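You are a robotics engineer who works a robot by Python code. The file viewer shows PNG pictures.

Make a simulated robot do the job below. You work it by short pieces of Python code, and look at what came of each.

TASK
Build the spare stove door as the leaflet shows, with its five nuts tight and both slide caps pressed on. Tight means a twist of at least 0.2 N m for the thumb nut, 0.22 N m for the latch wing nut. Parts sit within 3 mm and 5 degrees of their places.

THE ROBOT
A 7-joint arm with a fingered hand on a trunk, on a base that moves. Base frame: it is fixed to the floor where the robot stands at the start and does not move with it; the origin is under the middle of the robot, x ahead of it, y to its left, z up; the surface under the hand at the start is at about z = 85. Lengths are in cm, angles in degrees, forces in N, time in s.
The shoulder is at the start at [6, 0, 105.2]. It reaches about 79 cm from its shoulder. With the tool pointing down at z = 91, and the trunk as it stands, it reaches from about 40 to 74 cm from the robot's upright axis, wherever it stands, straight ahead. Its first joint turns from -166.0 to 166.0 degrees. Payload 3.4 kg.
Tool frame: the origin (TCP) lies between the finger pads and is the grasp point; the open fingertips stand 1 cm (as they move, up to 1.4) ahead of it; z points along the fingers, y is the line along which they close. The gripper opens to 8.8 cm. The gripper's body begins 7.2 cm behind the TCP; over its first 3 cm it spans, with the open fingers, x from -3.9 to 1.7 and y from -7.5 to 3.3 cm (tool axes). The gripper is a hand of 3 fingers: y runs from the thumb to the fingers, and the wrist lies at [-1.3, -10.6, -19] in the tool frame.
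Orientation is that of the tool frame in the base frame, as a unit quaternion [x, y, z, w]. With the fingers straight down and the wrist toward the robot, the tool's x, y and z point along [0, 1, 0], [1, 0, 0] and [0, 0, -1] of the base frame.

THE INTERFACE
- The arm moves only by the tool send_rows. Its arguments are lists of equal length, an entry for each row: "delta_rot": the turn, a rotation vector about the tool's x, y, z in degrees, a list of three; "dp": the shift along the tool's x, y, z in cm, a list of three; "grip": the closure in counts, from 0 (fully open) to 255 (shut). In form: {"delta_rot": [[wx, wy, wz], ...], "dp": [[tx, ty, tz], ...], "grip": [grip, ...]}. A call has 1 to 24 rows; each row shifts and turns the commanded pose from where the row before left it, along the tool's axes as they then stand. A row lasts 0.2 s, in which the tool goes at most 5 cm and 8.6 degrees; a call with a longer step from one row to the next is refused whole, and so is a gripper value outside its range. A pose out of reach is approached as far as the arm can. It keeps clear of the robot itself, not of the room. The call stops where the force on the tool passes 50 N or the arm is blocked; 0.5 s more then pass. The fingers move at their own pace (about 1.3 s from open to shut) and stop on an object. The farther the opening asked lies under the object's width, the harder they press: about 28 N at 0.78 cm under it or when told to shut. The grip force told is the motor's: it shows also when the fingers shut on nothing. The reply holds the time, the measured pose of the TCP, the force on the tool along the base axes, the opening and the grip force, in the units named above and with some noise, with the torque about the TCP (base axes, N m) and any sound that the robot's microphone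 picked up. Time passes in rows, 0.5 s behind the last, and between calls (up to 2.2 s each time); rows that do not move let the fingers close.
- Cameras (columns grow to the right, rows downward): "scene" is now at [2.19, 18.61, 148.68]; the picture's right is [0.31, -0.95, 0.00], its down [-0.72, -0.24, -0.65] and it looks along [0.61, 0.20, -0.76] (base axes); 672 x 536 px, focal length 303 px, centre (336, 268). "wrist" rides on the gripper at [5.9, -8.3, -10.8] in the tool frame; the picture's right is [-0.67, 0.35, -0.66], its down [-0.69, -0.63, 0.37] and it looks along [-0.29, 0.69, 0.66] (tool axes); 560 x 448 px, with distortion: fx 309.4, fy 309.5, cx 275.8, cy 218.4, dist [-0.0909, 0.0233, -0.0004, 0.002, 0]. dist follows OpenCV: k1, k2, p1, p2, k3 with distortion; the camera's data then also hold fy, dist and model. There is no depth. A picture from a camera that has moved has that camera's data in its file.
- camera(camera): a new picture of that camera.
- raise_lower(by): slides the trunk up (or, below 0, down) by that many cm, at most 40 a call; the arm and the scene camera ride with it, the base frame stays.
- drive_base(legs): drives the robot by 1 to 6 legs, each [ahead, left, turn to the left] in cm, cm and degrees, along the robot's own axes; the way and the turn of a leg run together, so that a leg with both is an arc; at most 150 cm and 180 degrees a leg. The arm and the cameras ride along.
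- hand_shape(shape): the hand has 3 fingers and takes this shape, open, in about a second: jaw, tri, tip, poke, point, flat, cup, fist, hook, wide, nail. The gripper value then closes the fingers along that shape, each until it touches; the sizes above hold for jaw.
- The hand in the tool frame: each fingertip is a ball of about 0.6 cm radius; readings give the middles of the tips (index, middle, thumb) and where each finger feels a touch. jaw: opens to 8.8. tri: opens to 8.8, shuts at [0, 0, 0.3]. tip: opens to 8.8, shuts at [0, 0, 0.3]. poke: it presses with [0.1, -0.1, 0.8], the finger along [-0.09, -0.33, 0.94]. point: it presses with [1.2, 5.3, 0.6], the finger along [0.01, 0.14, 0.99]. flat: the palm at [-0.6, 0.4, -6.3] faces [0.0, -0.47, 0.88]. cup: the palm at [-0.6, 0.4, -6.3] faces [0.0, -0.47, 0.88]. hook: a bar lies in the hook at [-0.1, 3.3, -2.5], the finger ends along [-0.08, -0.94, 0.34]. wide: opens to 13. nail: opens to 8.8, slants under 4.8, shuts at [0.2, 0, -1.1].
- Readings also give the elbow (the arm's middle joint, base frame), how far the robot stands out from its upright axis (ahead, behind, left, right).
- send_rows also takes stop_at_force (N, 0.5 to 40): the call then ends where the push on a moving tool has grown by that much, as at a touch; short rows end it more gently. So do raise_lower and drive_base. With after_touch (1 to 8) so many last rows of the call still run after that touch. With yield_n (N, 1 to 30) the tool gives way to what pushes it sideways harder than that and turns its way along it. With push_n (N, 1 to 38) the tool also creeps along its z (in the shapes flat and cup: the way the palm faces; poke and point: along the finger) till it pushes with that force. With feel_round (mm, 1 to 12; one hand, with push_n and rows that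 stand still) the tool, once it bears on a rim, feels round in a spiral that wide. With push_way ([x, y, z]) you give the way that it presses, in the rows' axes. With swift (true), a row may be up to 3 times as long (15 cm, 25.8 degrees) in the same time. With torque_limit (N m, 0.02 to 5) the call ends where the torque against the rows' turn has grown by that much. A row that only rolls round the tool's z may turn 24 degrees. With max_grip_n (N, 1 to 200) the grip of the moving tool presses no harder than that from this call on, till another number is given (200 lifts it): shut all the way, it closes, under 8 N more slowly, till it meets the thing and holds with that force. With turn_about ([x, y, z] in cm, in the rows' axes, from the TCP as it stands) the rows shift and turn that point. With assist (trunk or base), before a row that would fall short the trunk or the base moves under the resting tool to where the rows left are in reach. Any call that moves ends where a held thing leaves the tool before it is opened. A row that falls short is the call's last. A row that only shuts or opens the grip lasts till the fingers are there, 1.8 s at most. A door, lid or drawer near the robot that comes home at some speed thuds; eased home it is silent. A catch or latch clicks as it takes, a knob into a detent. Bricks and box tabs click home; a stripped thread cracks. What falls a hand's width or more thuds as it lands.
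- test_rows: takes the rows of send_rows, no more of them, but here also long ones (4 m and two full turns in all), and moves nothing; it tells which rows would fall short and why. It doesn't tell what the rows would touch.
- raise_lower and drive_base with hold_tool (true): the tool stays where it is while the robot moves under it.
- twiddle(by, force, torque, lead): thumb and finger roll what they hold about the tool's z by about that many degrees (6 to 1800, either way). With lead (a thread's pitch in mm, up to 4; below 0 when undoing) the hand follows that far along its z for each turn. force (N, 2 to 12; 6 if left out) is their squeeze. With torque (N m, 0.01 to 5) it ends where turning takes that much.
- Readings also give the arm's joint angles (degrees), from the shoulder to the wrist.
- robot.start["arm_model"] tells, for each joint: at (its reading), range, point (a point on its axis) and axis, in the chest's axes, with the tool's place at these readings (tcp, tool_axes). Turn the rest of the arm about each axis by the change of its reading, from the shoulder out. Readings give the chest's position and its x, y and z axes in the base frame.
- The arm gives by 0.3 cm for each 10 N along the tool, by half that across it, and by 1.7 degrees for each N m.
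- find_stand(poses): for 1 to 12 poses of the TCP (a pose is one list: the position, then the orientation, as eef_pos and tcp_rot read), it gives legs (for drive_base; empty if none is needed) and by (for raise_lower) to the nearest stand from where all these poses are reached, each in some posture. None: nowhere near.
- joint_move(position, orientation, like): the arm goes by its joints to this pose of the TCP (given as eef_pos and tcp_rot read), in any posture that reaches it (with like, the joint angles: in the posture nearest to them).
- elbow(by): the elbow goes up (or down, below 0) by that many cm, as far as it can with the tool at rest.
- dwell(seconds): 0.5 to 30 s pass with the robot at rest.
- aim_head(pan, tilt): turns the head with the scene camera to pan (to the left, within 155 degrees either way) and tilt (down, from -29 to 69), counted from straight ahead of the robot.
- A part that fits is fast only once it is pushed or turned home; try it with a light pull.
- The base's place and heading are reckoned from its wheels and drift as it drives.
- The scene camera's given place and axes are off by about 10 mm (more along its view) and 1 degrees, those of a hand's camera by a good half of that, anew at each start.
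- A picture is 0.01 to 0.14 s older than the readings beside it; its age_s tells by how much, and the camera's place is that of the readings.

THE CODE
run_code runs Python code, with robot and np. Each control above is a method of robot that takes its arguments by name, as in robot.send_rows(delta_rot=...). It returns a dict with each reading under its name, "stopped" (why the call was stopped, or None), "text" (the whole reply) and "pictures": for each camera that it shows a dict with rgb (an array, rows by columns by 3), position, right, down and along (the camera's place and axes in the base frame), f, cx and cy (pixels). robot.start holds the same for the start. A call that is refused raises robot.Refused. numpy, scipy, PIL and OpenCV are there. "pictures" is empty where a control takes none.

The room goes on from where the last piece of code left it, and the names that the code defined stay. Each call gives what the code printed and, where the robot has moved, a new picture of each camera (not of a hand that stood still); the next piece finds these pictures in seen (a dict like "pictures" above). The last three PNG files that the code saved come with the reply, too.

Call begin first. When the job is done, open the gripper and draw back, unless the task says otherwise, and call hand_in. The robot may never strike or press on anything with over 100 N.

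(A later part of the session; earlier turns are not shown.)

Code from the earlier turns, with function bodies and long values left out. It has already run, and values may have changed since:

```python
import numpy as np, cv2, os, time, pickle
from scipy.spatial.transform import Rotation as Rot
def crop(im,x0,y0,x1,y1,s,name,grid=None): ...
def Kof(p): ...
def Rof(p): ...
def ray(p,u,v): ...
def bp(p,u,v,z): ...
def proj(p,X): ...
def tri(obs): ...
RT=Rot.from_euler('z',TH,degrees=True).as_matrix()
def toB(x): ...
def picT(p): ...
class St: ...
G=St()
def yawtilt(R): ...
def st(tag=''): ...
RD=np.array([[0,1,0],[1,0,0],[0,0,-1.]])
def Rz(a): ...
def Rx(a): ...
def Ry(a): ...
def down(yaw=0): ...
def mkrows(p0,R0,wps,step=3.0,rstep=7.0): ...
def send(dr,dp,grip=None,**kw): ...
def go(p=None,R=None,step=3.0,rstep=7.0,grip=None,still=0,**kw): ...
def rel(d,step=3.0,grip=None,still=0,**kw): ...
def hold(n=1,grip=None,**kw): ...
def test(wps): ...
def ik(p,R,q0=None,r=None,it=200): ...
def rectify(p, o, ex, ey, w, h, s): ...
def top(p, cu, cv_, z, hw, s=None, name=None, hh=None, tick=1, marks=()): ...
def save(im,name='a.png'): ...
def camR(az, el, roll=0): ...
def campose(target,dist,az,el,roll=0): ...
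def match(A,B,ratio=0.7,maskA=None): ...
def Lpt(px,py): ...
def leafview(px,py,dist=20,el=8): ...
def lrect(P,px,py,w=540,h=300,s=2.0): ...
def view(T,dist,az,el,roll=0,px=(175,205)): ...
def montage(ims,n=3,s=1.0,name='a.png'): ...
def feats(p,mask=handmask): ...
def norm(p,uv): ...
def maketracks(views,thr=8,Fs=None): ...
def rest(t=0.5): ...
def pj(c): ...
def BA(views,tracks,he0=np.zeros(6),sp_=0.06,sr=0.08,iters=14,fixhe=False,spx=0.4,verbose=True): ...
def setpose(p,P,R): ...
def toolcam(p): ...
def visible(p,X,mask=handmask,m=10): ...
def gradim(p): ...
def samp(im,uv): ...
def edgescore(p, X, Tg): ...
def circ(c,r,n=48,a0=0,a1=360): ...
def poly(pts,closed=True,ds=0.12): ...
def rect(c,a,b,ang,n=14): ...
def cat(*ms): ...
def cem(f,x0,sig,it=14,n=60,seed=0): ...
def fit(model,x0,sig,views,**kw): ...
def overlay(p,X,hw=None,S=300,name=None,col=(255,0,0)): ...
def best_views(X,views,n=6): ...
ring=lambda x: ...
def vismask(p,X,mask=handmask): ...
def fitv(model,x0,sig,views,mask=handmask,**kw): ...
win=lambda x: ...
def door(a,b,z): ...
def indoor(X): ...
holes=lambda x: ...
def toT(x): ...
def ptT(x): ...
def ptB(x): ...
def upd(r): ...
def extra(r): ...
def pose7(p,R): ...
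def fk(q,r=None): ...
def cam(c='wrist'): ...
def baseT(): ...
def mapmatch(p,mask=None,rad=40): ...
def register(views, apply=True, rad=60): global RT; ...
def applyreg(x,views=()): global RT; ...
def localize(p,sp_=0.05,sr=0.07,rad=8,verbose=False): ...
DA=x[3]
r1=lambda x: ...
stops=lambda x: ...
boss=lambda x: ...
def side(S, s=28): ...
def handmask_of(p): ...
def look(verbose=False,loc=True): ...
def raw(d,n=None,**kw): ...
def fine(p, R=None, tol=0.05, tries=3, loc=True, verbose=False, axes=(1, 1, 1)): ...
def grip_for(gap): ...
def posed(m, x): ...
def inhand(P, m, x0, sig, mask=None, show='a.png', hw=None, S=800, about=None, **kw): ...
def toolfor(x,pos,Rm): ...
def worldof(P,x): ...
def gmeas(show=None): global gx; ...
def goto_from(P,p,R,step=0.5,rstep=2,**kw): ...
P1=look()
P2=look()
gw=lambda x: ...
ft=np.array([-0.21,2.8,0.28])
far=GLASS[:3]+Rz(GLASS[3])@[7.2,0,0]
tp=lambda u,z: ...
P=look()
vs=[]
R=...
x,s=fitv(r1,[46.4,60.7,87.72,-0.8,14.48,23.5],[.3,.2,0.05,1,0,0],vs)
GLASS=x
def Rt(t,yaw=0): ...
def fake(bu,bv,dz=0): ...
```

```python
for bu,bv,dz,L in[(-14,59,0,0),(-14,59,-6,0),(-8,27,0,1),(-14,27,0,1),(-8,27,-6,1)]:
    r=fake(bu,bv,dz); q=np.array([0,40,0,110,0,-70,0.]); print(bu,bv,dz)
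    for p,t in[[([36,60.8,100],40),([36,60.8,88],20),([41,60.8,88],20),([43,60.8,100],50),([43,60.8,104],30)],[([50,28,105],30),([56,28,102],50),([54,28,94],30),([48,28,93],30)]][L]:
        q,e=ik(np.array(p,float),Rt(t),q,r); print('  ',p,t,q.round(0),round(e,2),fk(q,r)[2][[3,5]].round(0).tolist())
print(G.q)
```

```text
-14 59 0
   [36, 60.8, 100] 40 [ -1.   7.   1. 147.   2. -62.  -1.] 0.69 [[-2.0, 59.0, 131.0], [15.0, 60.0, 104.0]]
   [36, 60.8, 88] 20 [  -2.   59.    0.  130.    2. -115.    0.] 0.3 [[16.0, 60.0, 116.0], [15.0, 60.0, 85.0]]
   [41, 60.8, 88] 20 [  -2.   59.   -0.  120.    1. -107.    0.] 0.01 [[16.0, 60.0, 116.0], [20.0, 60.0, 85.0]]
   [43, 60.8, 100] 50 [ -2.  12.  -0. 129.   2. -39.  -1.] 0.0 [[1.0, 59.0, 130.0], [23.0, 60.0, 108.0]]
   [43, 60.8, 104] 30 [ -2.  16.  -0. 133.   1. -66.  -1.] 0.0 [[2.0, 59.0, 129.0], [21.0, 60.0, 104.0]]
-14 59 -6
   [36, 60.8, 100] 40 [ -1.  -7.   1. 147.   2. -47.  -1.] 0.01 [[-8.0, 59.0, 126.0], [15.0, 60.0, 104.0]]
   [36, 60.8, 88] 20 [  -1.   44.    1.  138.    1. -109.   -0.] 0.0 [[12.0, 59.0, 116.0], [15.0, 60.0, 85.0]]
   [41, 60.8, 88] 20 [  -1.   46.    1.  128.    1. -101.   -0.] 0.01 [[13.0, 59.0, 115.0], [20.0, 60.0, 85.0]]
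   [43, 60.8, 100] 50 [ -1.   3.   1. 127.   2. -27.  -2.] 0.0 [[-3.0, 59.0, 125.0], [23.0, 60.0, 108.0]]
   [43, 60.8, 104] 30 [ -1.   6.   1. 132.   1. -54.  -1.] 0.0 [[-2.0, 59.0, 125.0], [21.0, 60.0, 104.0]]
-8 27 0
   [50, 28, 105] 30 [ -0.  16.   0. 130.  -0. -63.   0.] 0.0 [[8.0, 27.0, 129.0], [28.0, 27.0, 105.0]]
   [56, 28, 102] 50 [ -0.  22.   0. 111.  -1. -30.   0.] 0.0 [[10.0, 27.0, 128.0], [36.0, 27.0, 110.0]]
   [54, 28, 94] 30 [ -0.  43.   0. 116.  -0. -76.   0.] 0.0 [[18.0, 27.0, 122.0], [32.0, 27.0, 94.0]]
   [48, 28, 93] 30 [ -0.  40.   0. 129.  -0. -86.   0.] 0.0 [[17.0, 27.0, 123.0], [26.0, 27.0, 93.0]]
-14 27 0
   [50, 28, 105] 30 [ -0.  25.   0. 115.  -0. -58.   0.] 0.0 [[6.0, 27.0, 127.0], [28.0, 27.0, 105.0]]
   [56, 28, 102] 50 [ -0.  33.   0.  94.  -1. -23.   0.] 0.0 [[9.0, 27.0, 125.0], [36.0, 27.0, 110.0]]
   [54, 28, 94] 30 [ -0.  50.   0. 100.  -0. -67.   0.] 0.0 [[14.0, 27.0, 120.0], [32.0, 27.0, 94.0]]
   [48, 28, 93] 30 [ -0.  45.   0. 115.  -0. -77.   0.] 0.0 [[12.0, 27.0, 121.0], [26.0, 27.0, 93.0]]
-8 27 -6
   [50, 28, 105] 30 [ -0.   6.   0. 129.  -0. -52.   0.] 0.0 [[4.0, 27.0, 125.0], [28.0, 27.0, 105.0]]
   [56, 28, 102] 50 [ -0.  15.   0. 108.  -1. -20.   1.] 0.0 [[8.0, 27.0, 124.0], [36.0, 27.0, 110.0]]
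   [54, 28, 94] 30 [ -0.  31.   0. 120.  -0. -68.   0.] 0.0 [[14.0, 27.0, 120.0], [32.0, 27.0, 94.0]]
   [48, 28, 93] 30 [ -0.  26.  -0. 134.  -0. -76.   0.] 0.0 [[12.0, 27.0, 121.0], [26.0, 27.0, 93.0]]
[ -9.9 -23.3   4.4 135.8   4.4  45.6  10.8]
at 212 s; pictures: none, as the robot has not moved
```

```python
def driveto(bu,bv,hd=-0.7,**kw):
    b=baseT(); d=Rz(-b[2])@[bu-b[0],bv-b[1],0]; t=hd-b[2]
    upd(robot.drive_base(legs=[[float(d[0]),float(d[1]),float(t if abs(t)>0.6 else 0)]],**kw)); print('base',baseT(),G.r['stopped'],extra(G.r))
go([58,42,110],down(0),step=4); st(); print(G.q)
driveto(-16,59.5)
upd(robot.raise_lower(by=-4)); st()
upd(robot.aim_head(pan=-12,tilt=48))
wp=[([42,60.8,106],Rt(60,-0.7)),([38,60.8,100],Rt(35,-0.7)),([36,60.8,92],Rt(22,-0.7))]
print(test(wp))
for p,R in wp:
    go(p,R); st(); print(G.q)
    if G.r['stopped']: break
```

```text
p [ 57.94  42.11 109.9 ] yaw -0.0 tilt 0.2 F [ 0.5 -0.9 -0.3] T [-0.02 -0.03 -0.04] gap 4.4 gf 0.0 stop: None 
[ -4.   -8.9  -5.1 109.7   0.3  42.3  -1.8]
base [-15.334  60.031  -0.542] None 
 p [ 31.6   59.78 106.06] yaw -0.2 tilt 0.1 F [-0.5  0.  -1. ] T [-0.01  0.01  0.  ] gap 4.4 gf 0.0 stop: None 
every row is in reach
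fingertips at the last pose, as now bent (base frame): [[11.6, 70.7, 94.4], [12.1, 69.4, 94.4], [9.8, 69.4, 89.2]]
 p [ 41.94  61.03 105.86] yaw -0.5 tilt 30.1 F [-0.2  0.4 -0.1] T [-0.02  0.01 -0.01] gap 4.4 gf 0.0 stop: None 
[ 19.6  -0.5  20.3 116.1   8.2  -2.8  -7.6]
 p [ 37.93  60.96 100.3 ] yaw 0.1 tilt 55.1 F [ 0.5 -0.4  0.4] T [ 0.03 -0.01  0.02] gap 4.42 gf 0.2 stop: None 
[ 17.9   6.7  18.7 141.3   0.7 -59.8  -2.8]
 p [36.18 60.59 91.85] yaw -1.5 tilt 68.1 F [ 0.2  0.6 -0.5] T [ 0.   -0.02  0.  ] gap 4.42 gf 0.0 stop: None 
[  15.2   38.5   14.5  138.8   -5.4 -100.8   -8.7]
at 223 s; pictures: scene, wrist
```

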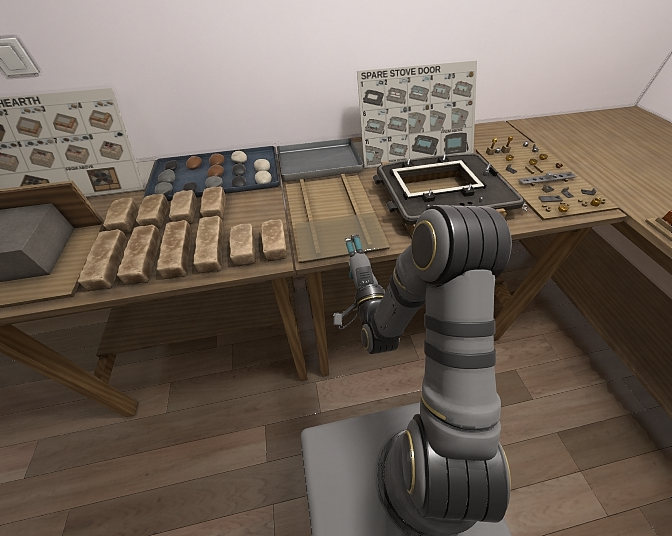

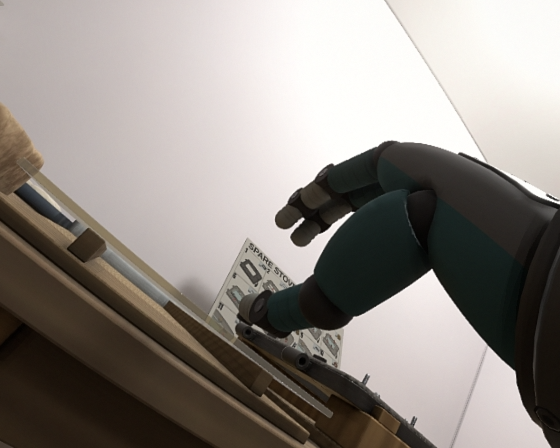

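```python
rest(); P=look(True)
def glassbox(x,z0=87.5,z1=87.9):
    return cat(rect([x[0],x[1],z0],14.4,23.4,x[3],60),rect([x[0],x[1],z1],14.4,23.4,x[3],60))
def upright(P,c,S=(1500,500),f=900,X=None,up=(0,0,1)):
    # re-render looking at c, with the world's up as up
    a=np.array(c,float)-P['position'];a/=np.linalg.norm(a);r=np.cross(a,up);r/=np.linalg.norm(r);d=np.cross(a,r)
    im=rectify(P,P['position']+10*(a-r*S[0]/2/f-d*S[1]/2/f),r,d,10*S[0]/f+1e-6,10*S[1]/f+1e-6,f/10).copy()
    if X is not None:
        Y=(np.atleast_2d(X)-P['position'])@np.stack([r,d,a],1)
        for q in Y[:,:2]/Y[:,2:]*f+[S[0]/2-.5,S[1]/2-.5]:
            if np.abs(q).max()<5000: cv2.circle(im,(int(q[0]*16),int(q[1]*16)),16,(255,0,0),-1,cv2.LINE_AA,4)
    return im
def bright(im,g=0.6): return (255*(im/255.)**g).astype(np.uint8)
Xm=np.vstack([glassbox(GLASS)[0]]+[poly([[41.6,v-.58,z] ,[41.6,v+.58,z]],False,0.1)[0] for v in(53.78,67.68) for z in(85.9,87.5)])
save(np.vstack([bright(upright(P,[42,64,87.5])),bright(upright(P,[42,64,87.5],X=Xm))]))
```

```text
localize n 7 [-0.001  0.006  0.01  -0.005 -0.024  0.004] med 0.65
at 223 s; pictures: scene, wrist, a.png
```

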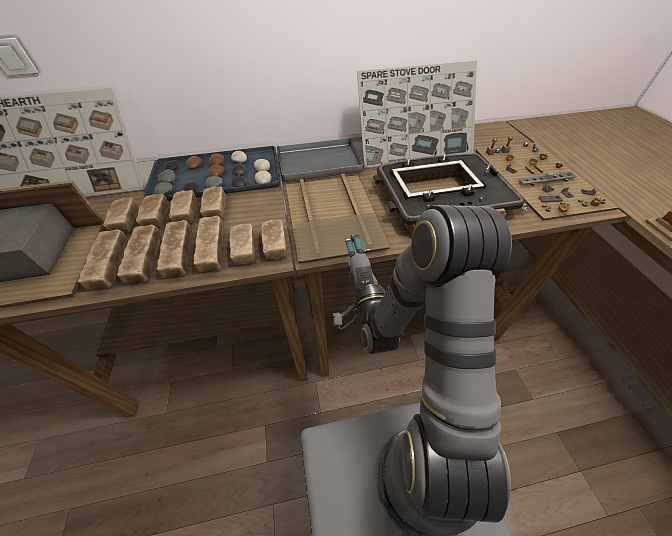

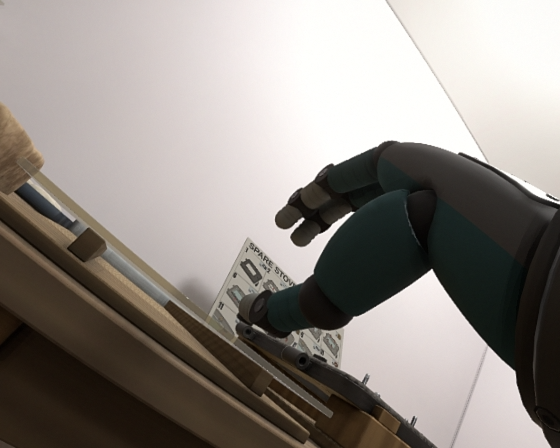

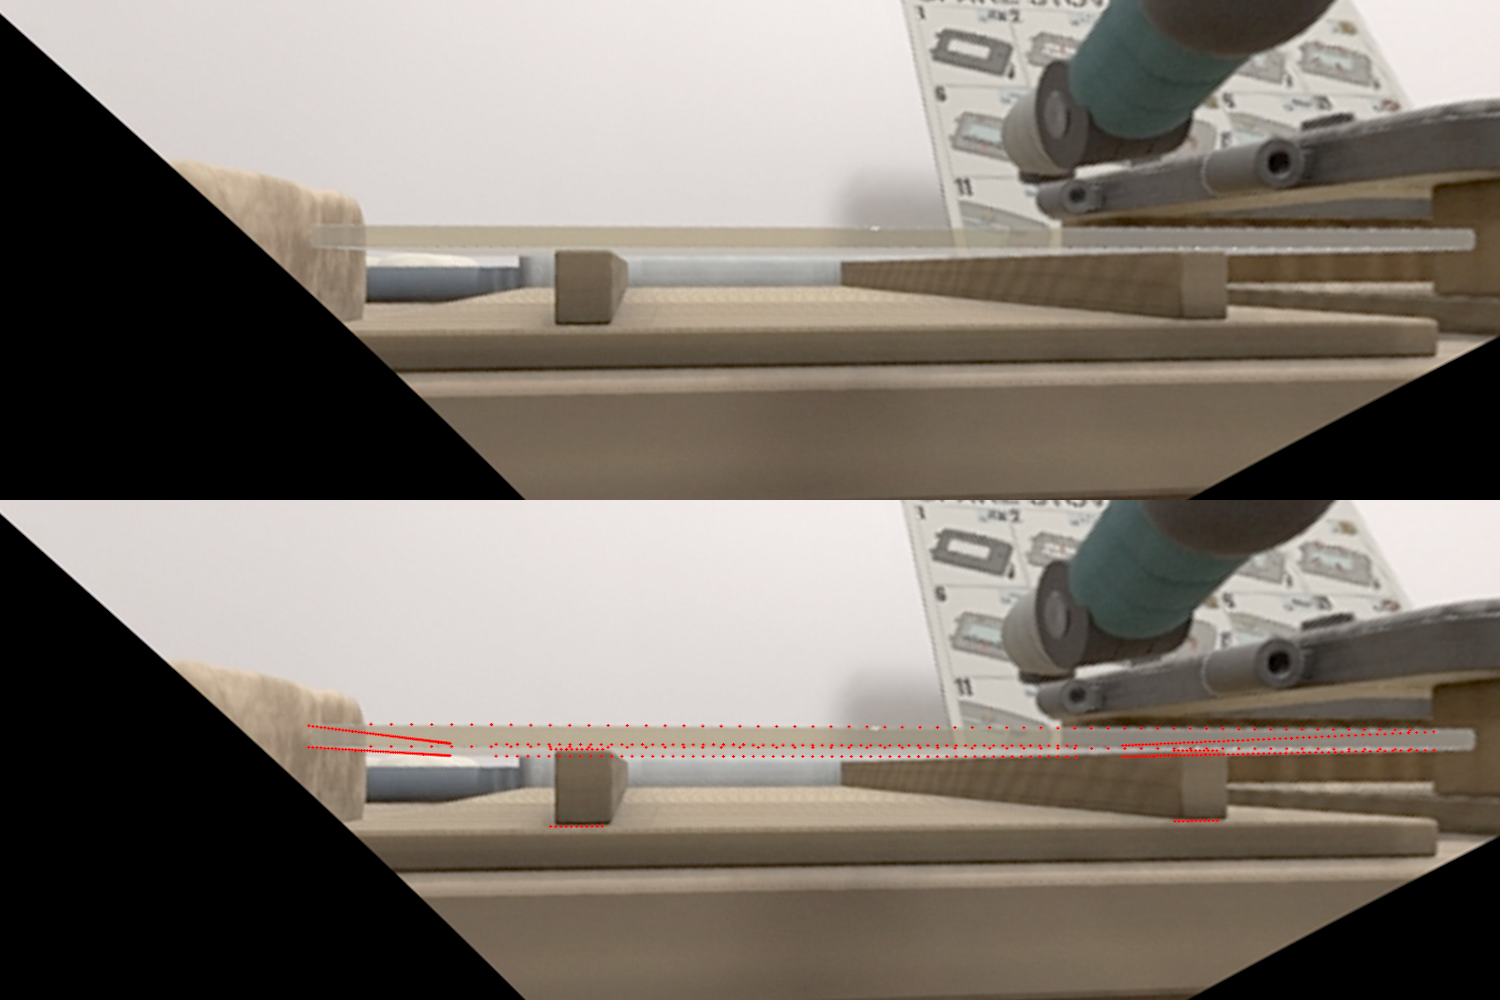

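```python
applyreg([0,0.12,0])
R=Rt(21,-0.73); gv=GLASS[1]+0.09
hold(1,grip=212); go([37.3,gv,88.0],R,step=1); st()
P=fine([37.3,gv,88.0],R,tol=0.07,tries=2,loc=False,verbose=True); print(G.tips,[ (P['tp']+P['tR']@t).round(2) for t in G.tips])
goto_from(P,[41.2,gv-0.05,88.0],R,stop_at_force=3); st(); rest(); P=look(loc=False); print(P['tp'])
save(bright(upright(P,[41,61,87.7],S=(1200,600),f=1600,X=glassbox(GLASS)[0])))
```

```text
p [37.29 60.91 88.05] yaw -1.5 tilt 69.3 F [ 0.1 -0.2  0.4] T [ 0.02  0.   -0.02] gap 1.37 gf 0.0 stop: None 
 fine [ 0.026 -0.062 -0.045] [ 0.101 -0.262 -0.241]
 fine [-0.05  -0.023  0.126] [ 0.016 -0.091  0.164]
 fine [0.053 0.032 0.024] [0.004 0.421 0.061]
[[ 0.51  1.36  0.3 ]
 [-0.85  1.29  0.32]
 [ 0.06 -1.36  0.32]] [array([38.02, 61.32, 89.14]), array([37.99, 59.96, 89.07]), array([37.06, 60.88, 86.59])]
 p [41.16 60.83 87.99] yaw -1.3 tilt 69.2 F [0.6 0.7 0.4] T [0.   0.05 0.01] gap 1.37 gf 0.0 stop: None 
[41.149 60.819 87.982]
at 232 s; pictures: scene, wrist, a.png
```

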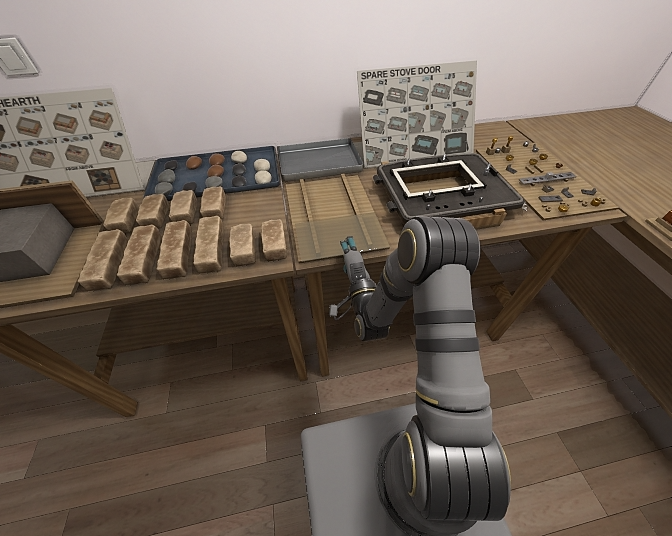

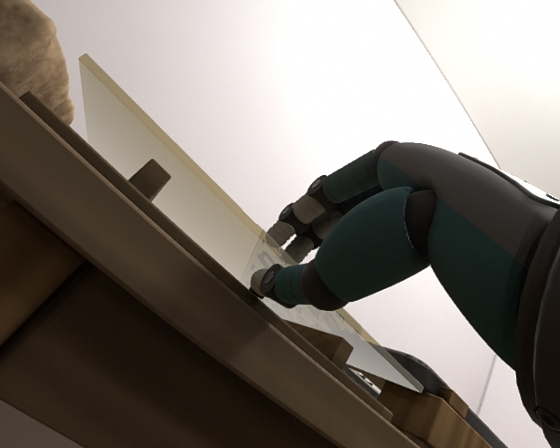

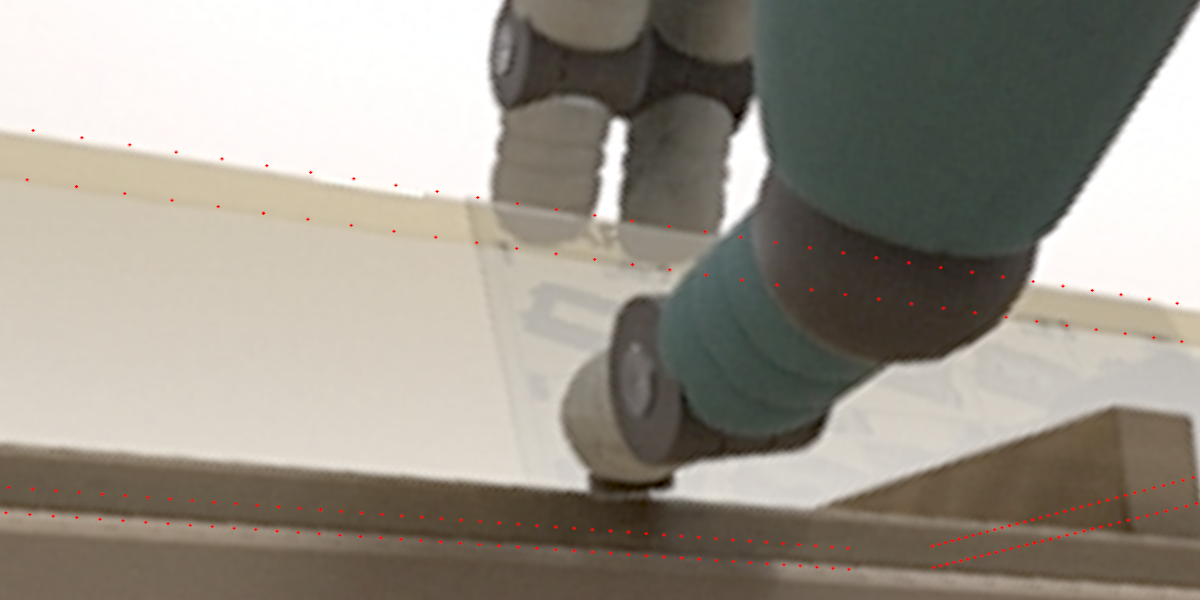

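```python
raw([0,0,-0.15],n=2,grip=[222,230],max_grip_n=24); st()
hold(3,grip=255,max_grip_n=24); st(); print(G.tips)
raw([0,0,1.5],n=6,stop_at_force=10); rest(1); st(); print(G.tips); P=look(loc=False)
# glass model: origin in the middle of the near edge, mid thickness
glm=cat(rect([7.2,0,-0.2],14.4,23.4,0,50),rect([7.2,0,0.2],14.4,23.4,0,50))
save(bright(upright(P,[42,61,88.7],S=(1600,700),f=900)))
```

```text
p [41.11 60.63 87.82] yaw -1.5 tilt 69.2 F [0.2 0.3 0.8] T [ 0.06 -0.04  0.04] gap 0.86 gf 1.7 stop: None touch: [-, -, [-0.02, -0.33, 0.03]]
 p [41.13 60.57 87.85] yaw -1.3 tilt 69.2 F [ 0.5 -0.6  0.4] T [-0.01 -0.1  -0.05] gap 0.69 gf 23.8 stop: stopped in row 1: the held thing left the tool; the commanded pose is now the measured one mean force: [-0.33, 0.48, -0.54] | touch: [[0.45, 0.42, 0.21], [-0.96, 0.51, 0.58], [0.0, -0.28, 0.0]] | stopped in row 1: the held thing left the tool; the commanded pose is now the measured one
[[ 0.45  0.6   0.21]
 [-0.88  0.81  0.2 ]
 [ 0.09 -0.49  0.12]]
 p [41.08 60.66 89.33] yaw -1.3 tilt 69.2 F [ 0.2 -0.6 -0.5] T [-0.01 -0.01 -0.01] gap 0.55 gf 24.1 stop: None mean force: [0.14, -0.22, -1.55] | touch: [[0.34, 0.25, 0.36], [-0.92, 0.41, 0.2], [0.08, -0.15, 0.0]]
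[[ 0.41  0.58  0.24]
 [-0.91  0.66  0.25]
 [ 0.09 -0.49  0.12]]
at 237 s; pictures: scene, wrist, a.png
```

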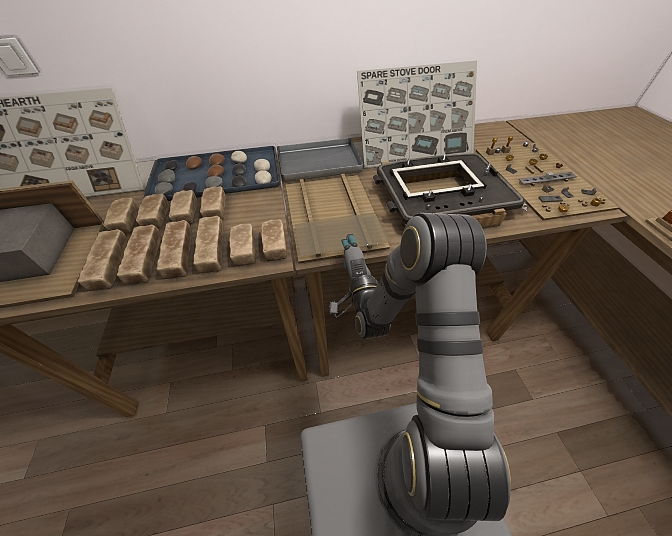

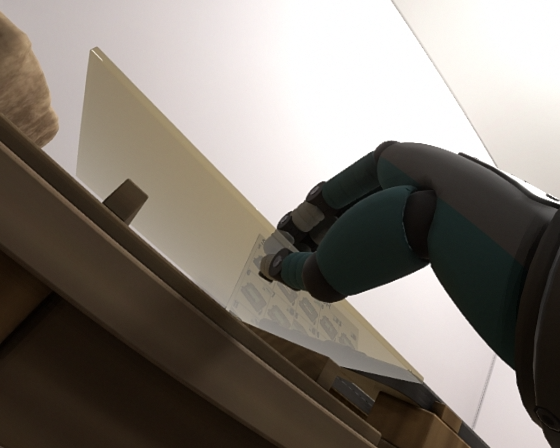

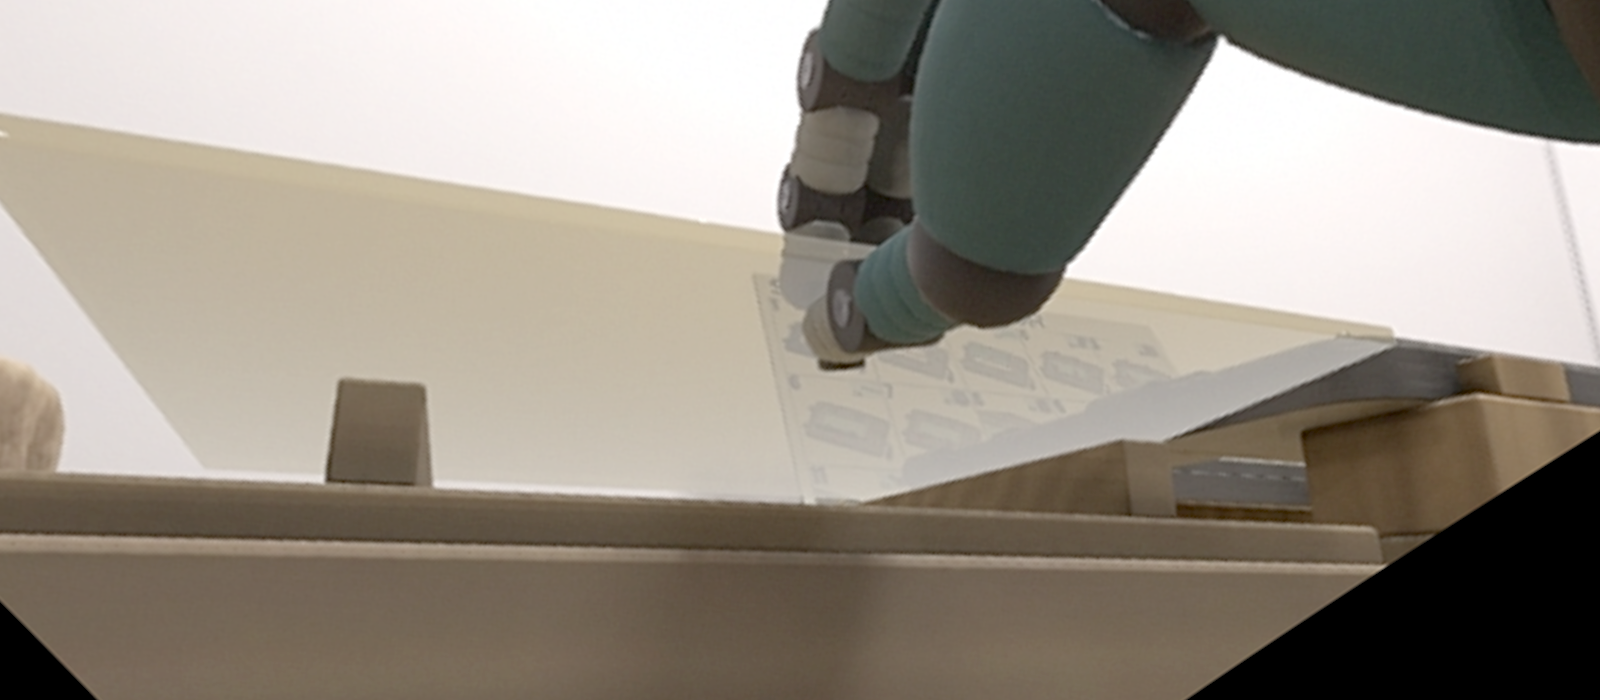

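```python
def glfit(P,x0,sig=(.15,.15,.1,1,3,1),show='a.png',it=22):
    # x: world pose of the glass model
    x,s=fitv(lambda x:posed(glm,x),x0,sig,[P],it=it)
    if show: overlay(P,posed(glm,x)[0],S=900,hw=270,name=show)
    R=Rot.from_rotvec(np.radians(x[3:])).as_matrix(); t=R.T@(P['tp']-x[:3])
    print('glass',x,'%.2f'%s,'far edge',x[:3]+R@[14.4,0,0],'TCP in glass',t,'rel',np.degrees(Rot.from_matrix((P['tR']@RD.T@Ry(90)).T@R).as_rotvec()))
    return x
def glpred(Pold,xold,Pnew):
    R=Rot.from_rotvec(np.radians(xold[3:])).as_matrix(); D=Pnew['tR']@Pold['tR'].T
    return np.r_[Pnew['tp']+D@(xold[:3]-Pold['tp']),np.degrees(Rot.from_matrix(D@R).as_rotvec())]
glx=glfit(P,[39.45,60.85,89.4,0,6.7,-0.7],show='b.png')
P0=P
piv=np.array([53.8,60.7,87.5]); r0=P['tp']-piv
wps=[(piv+Ry(a)@r0,Rt(21+a*0.75,-0.73)) for a in np.arange(3,25,3)]
dr,dp=mkrows(P['tp'],P['tR'],wps,1,4); send(dr,dp,stop_at_force=10); rest(1); st(); print(G.tips); P=look(loc=False)
x0=glpred(P0,glx,P); x0[4]=glx[4]+24; glx=glfit(P,x0)
```

```text
glass [39.51  60.907 89.58   0.175  8.31  -0.444] 3.99 far edge [53.759 60.799 87.499] TCP in glass [ 1.531 -0.163 -0.033] rel [ -0.214 -12.506   0.034]
 p [42.96 60.69 94.37] yaw -0.6 tilt 51.0 F [-0.1 -0.1 -2. ] T [ 0.01 -0.01  0.01] gap 0.46 gf 23.7 stop: None mean force: [0.09, 0.18, -1.92] | touch: [[0.33, 0.28, 0.21], [-0.84, 0.27, 0.22], [-0.06, -0.11, 0.14]]
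[[ 0.41  0.58  0.24]
 [-0.91  0.66  0.25]
 [-0.05 -0.42  0.03]]
glass [41.295 60.695 95.217  0.475 32.451 -0.596] 3.84 far edge [53.446 60.586 87.49 ] TCP in glass [ 1.823 -0.031  0.184] rel [ 0.286 -6.646  0.078]
at 241 s; pictures: scene, wrist, b.png, a.png
```

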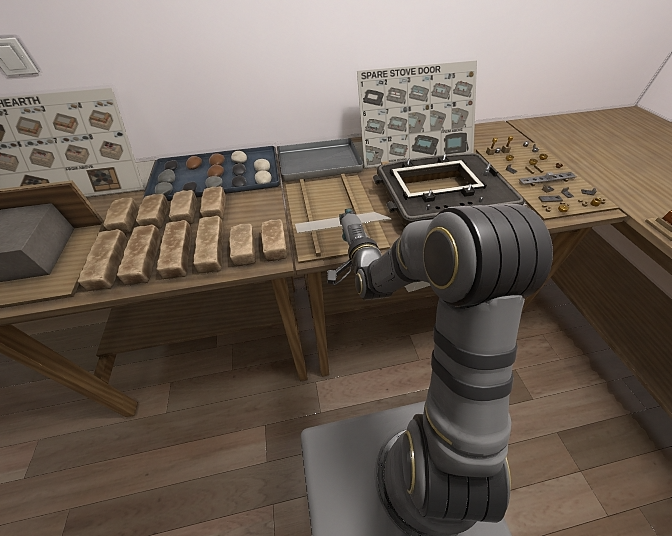

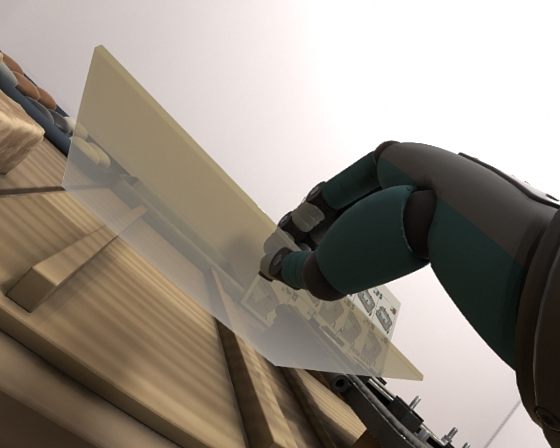

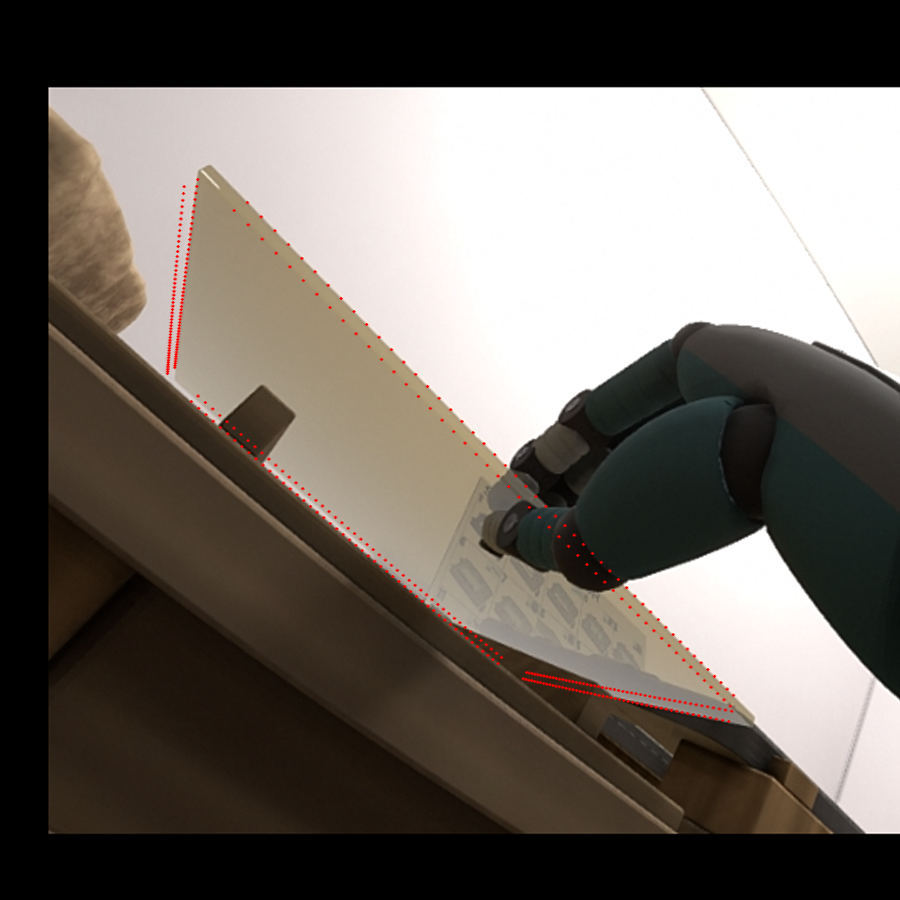

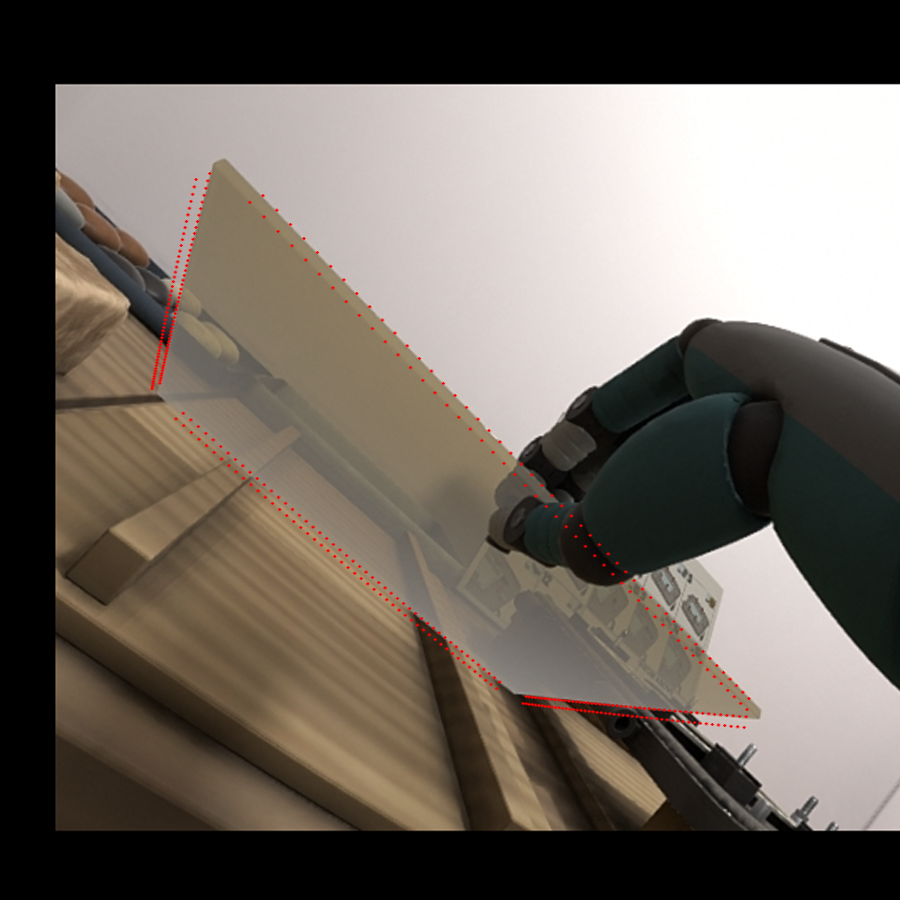

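```python
glm=cat(rect([7.2,0,-0.2],14.4,23.4,0,50),poly([[0,-11.3,0.2],[0,11.3,0.2]],False,0.45),poly([[0,11.7,-.15],[0,11.7,.15]],False,0.05),poly([[0,-11.7,-.15],[0,-11.7,.15]],False,0.05))
glx=glfit(P,glx+[0,0,0,0,-1,0],show='b.png'); P0=P
piv=glx[:3]+Rot.from_rotvec(np.radians(glx[3:])).as_matrix()@[14.4,0,-.2]; r0=P['tp']-piv; print(piv)
wps=[(piv+Ry(a)@r0,Rt(39+a*0.8,-0.73)) for a in np.arange(3,28,3)]
dr,dp=mkrows(P['tp'],P['tR'],wps,1,4); send(dr,dp,stop_at_force=10); rest(1); st(); print(G.tips,G.q); P=look(loc=False)
x0=glpred(P0,glx,P); x0[4]=glx[4]+27; glx=glfit(P,x0)
```

```text
glass [41.692 60.468 95.276 -0.042 31.891  0.217] 4.93 far edge [53.918 60.517 87.668] TCP in glass [ 1.52   0.175 -0.094] rel [-0.462 -7.208  0.666]
[53.812 60.517 87.499]
 p [47.21 60.75 98.53] yaw -0.9 tilt 29.5 F [ 0.4  0.4 -2. ] T [-0.02  0.03  0.02] gap 0.47 gf 24.1 stop: None mean force: [0.27, 0.46, -2.18] | touch: [[0.43, 0.29, 0.23], [-0.99, 0.23, 0.23], [-0.03, -0.07, 0.07]]
[[ 0.41  0.58  0.24]
 [-0.91  0.66  0.25]
 [-0.05 -0.42  0.03]] [ 10.   17.   11.7 108.8  13.8 -12.3 -16.1]
glass [ 46.455  60.646 100.255   0.233  59.488  -0.692] 4.28 far edge [53.766 60.53  87.849] TCP in glass [ 1.77   0.11  -0.189] rel [-0.138 -1.111  0.196]
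at 245 s; pictures: scene, wrist, b.png, a.png
```

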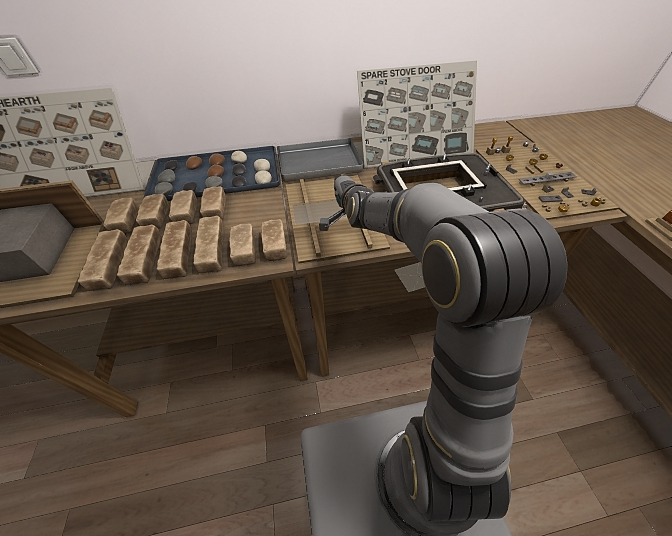

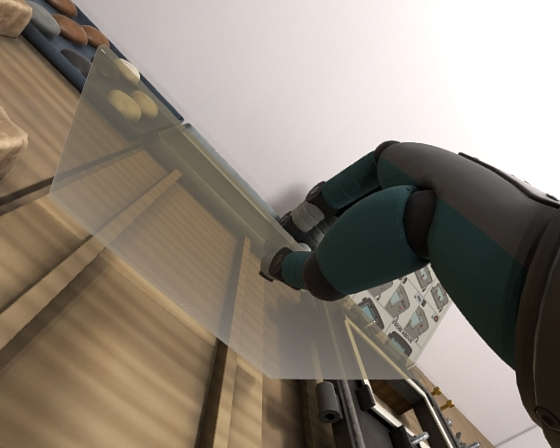

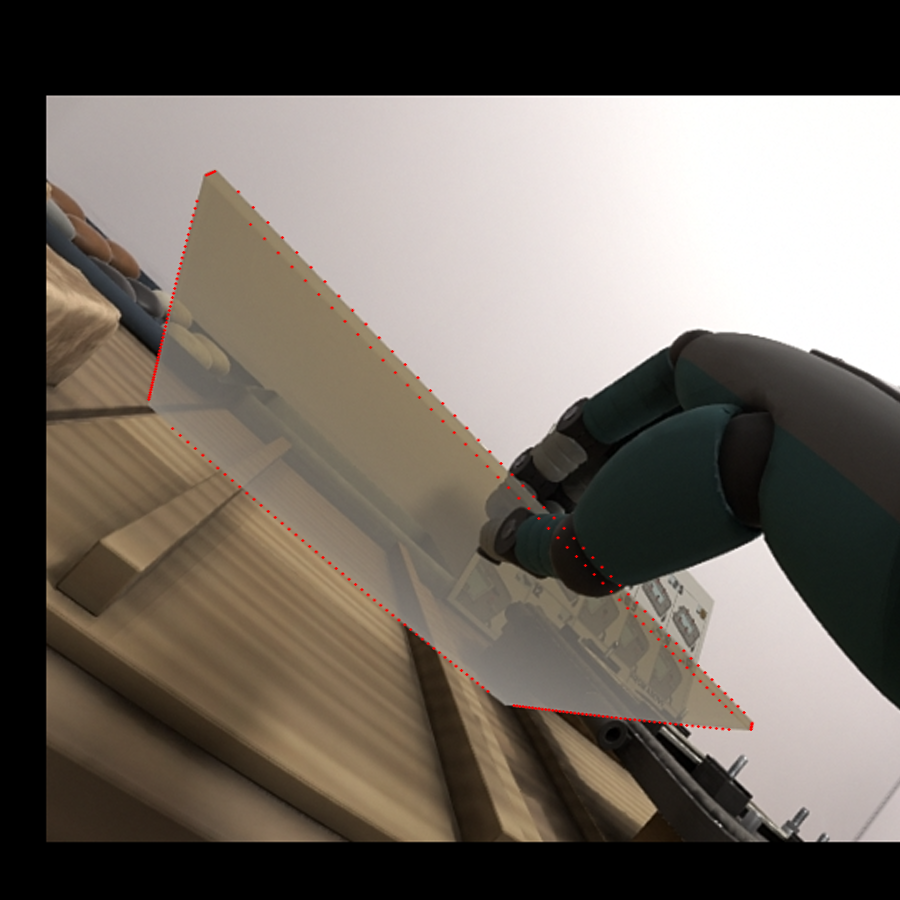

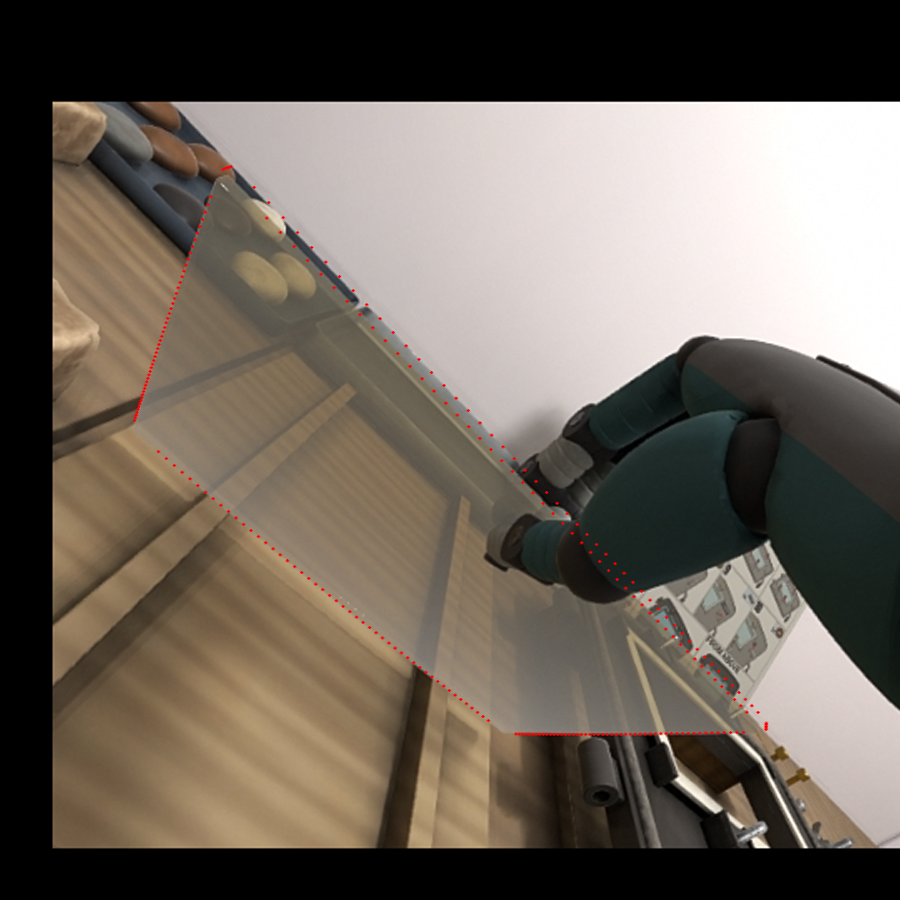

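```python
x0=glx.copy(); x0[:3]+=Ry(59.5)@[0.3,0,0]; glx=glfit(P,x0,sig=(.08,.1,.08,.5,1,.5),show='b.png'); P0=P
piv=glx[:3]+Rot.from_rotvec(np.radians(glx[3:])).as_matrix()@[14.4,0,-.2]; r0=P['tp']-piv; print(piv)
wps=[(piv+Ry(a)@r0,Rt(60.5+a*0.9,-0.73)) for a in np.arange(3,25,3)]
dr,dp=mkrows(P['tp'],P['tR'],wps,1,4); send(dr,dp,stop_at_force=10); st()
raw([0,0,1.0],n=5); rest(2); st(); print(G.tips,G.q); P=look(loc=False)
x0=glpred(P0,glx,P); glx=glfit(P,x0,sig=(.08,.1,.08,.7,2,.7))
```

```text
glass [46.577 60.673 99.993  0.277 59.085 -0.87 ] 4.39 far edge [53.974 60.524 87.639] TCP in glass [ 1.481  0.085 -0.171] rel [-0.013 -1.514  0.072]
[53.802 60.526 87.536]
 p [ 52.28  60.67 100.3 ] yaw -0.9 tilt 8.1 F [ 0.3  0.4 -1.2] T [ 0.    0.01 -0.02] gap 0.48 gf 23.6 stop: None touch: [[0.35, 0.33, 0.23], [-0.83, 0.34, 0.17], [-0.06, -0.12, 0.12]]
 p [ 52.35  60.56 101.15] yaw -0.9 tilt 8.1 F [-0.9 -0.3 -3. ] T [-0.02  0.04  0.  ] gap 0.5 gf 24.5 stop: None mean force: [-0.09, -0.03, -3.46] | touch: [[0.38, 0.27, 0.24], [-0.97, 0.44, 0.17], [0.06, -0.12, 0.12]]
[[ 0.41  0.58  0.24]
 [-0.91  0.66  0.25]
 [-0.05 -0.42  0.03]] [-14.1  35.4 -22.3  66.8  21.   35.4 -10.9]
glass [ 52.408  60.423 102.744  -0.185  85.639   0.644] 4.82 far edge [53.503 60.502 88.386] TCP in glass [ 1.541  0.184 -0.159] rel [-1.415  3.793  0.106]
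at 251 s; pictures: scene, wrist, b.png, a.png
```

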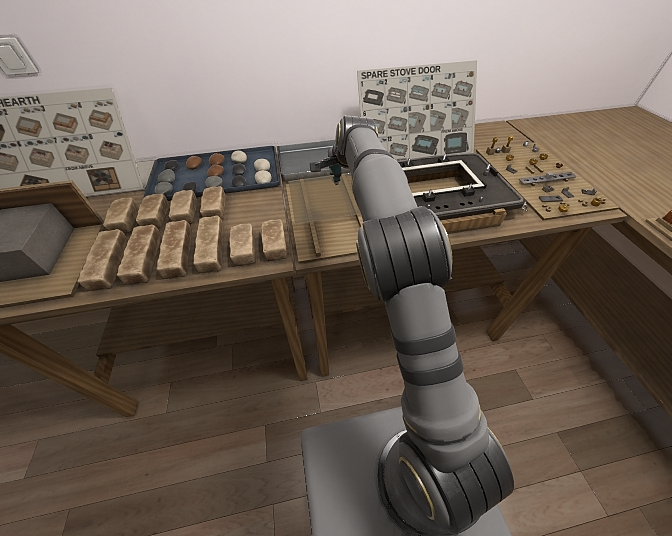

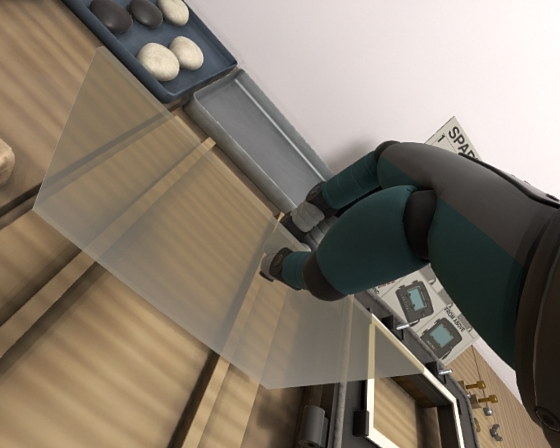

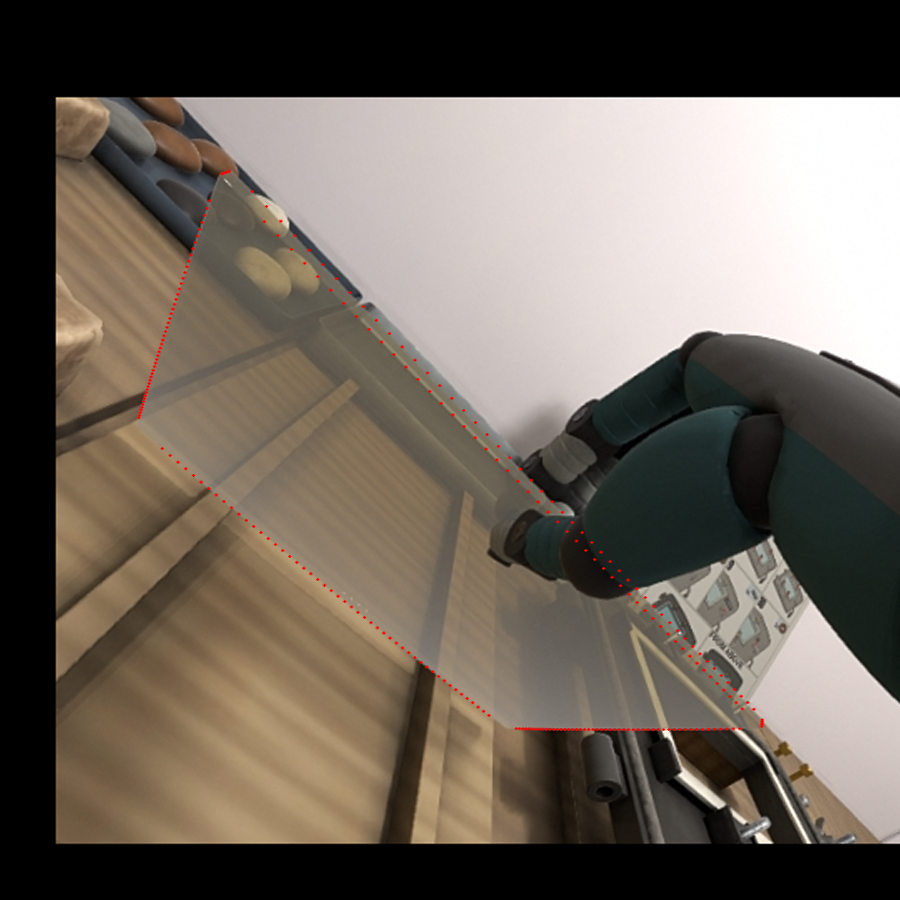

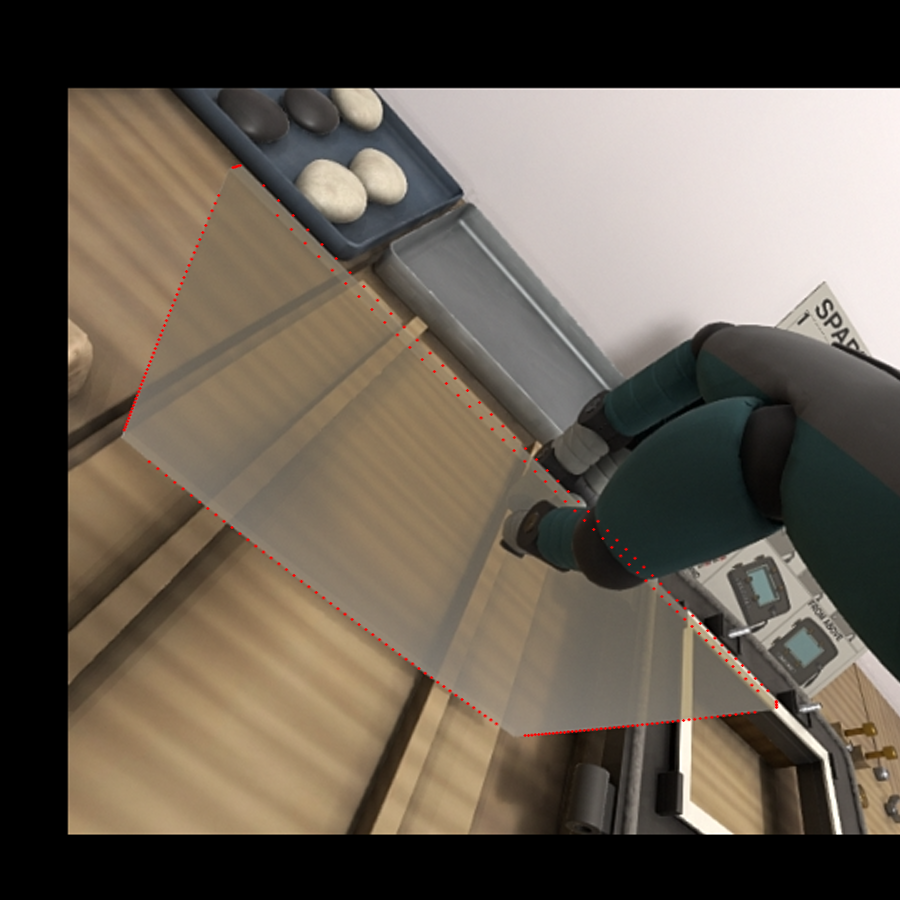

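```python
P0=P
raw([0,0,8.6],n=12); st()
if not G.r['stopped']:
    driveto(-6,27.3,stop_at_force=15); rest(1.5); st(); print(G.q)
    P=look(loc=False); x=register([P],apply=False)
    x0=glpred(P0,glx,P); glx=glfit(P,x0,sig=(.08,.1,.08,.7,2,.7))
```

```text
p [ 52.32  60.8  109.95] yaw -0.9 tilt 8.1 F [-0.   0.8 -3.2] T [-0.01 -0.01  0.02] gap 0.5 gf 23.8 stop: None touch: [[0.43, 0.28, 0.17], [-1.01, 0.33, 0.22], [0.05, -0.11, 0.1]]
base [-6.232 27.1   -0.642] None touch: [[0.58, 0.17, 0.28], [-1.03, 0.43, 0.19], [0.04, -0.08, 0.18]]
 p [ 61.73  28.14 109.88] yaw -1.1 tilt 8.1 F [-0.2  0.1 -3.6] T [-0.03  0.02 -0.01] gap 0.18 gf 23.8 stop: None mean force: [-0.05, -0.25, -3.33] | touch: [[0.49, 0.23, 0.24], [-1.0, 0.17, 0.24], [0.09, -0.11, 0.2]]
[-11.6  37.5 -23.6  47.3  19.2  52.5  -6.6]
register [-0.052  0.073  0.013  0.048] n [260] median px 0.18
glass [ 61.882  27.322 111.35    0.336  83.869   0.775] 3.03 far edge [63.419 27.506 97.034] TCP in glass [ 1.436  0.839 -0.357] rel [-1.217  1.969  0.508]
at 263 s; pictures: scene, wrist, a.png
```

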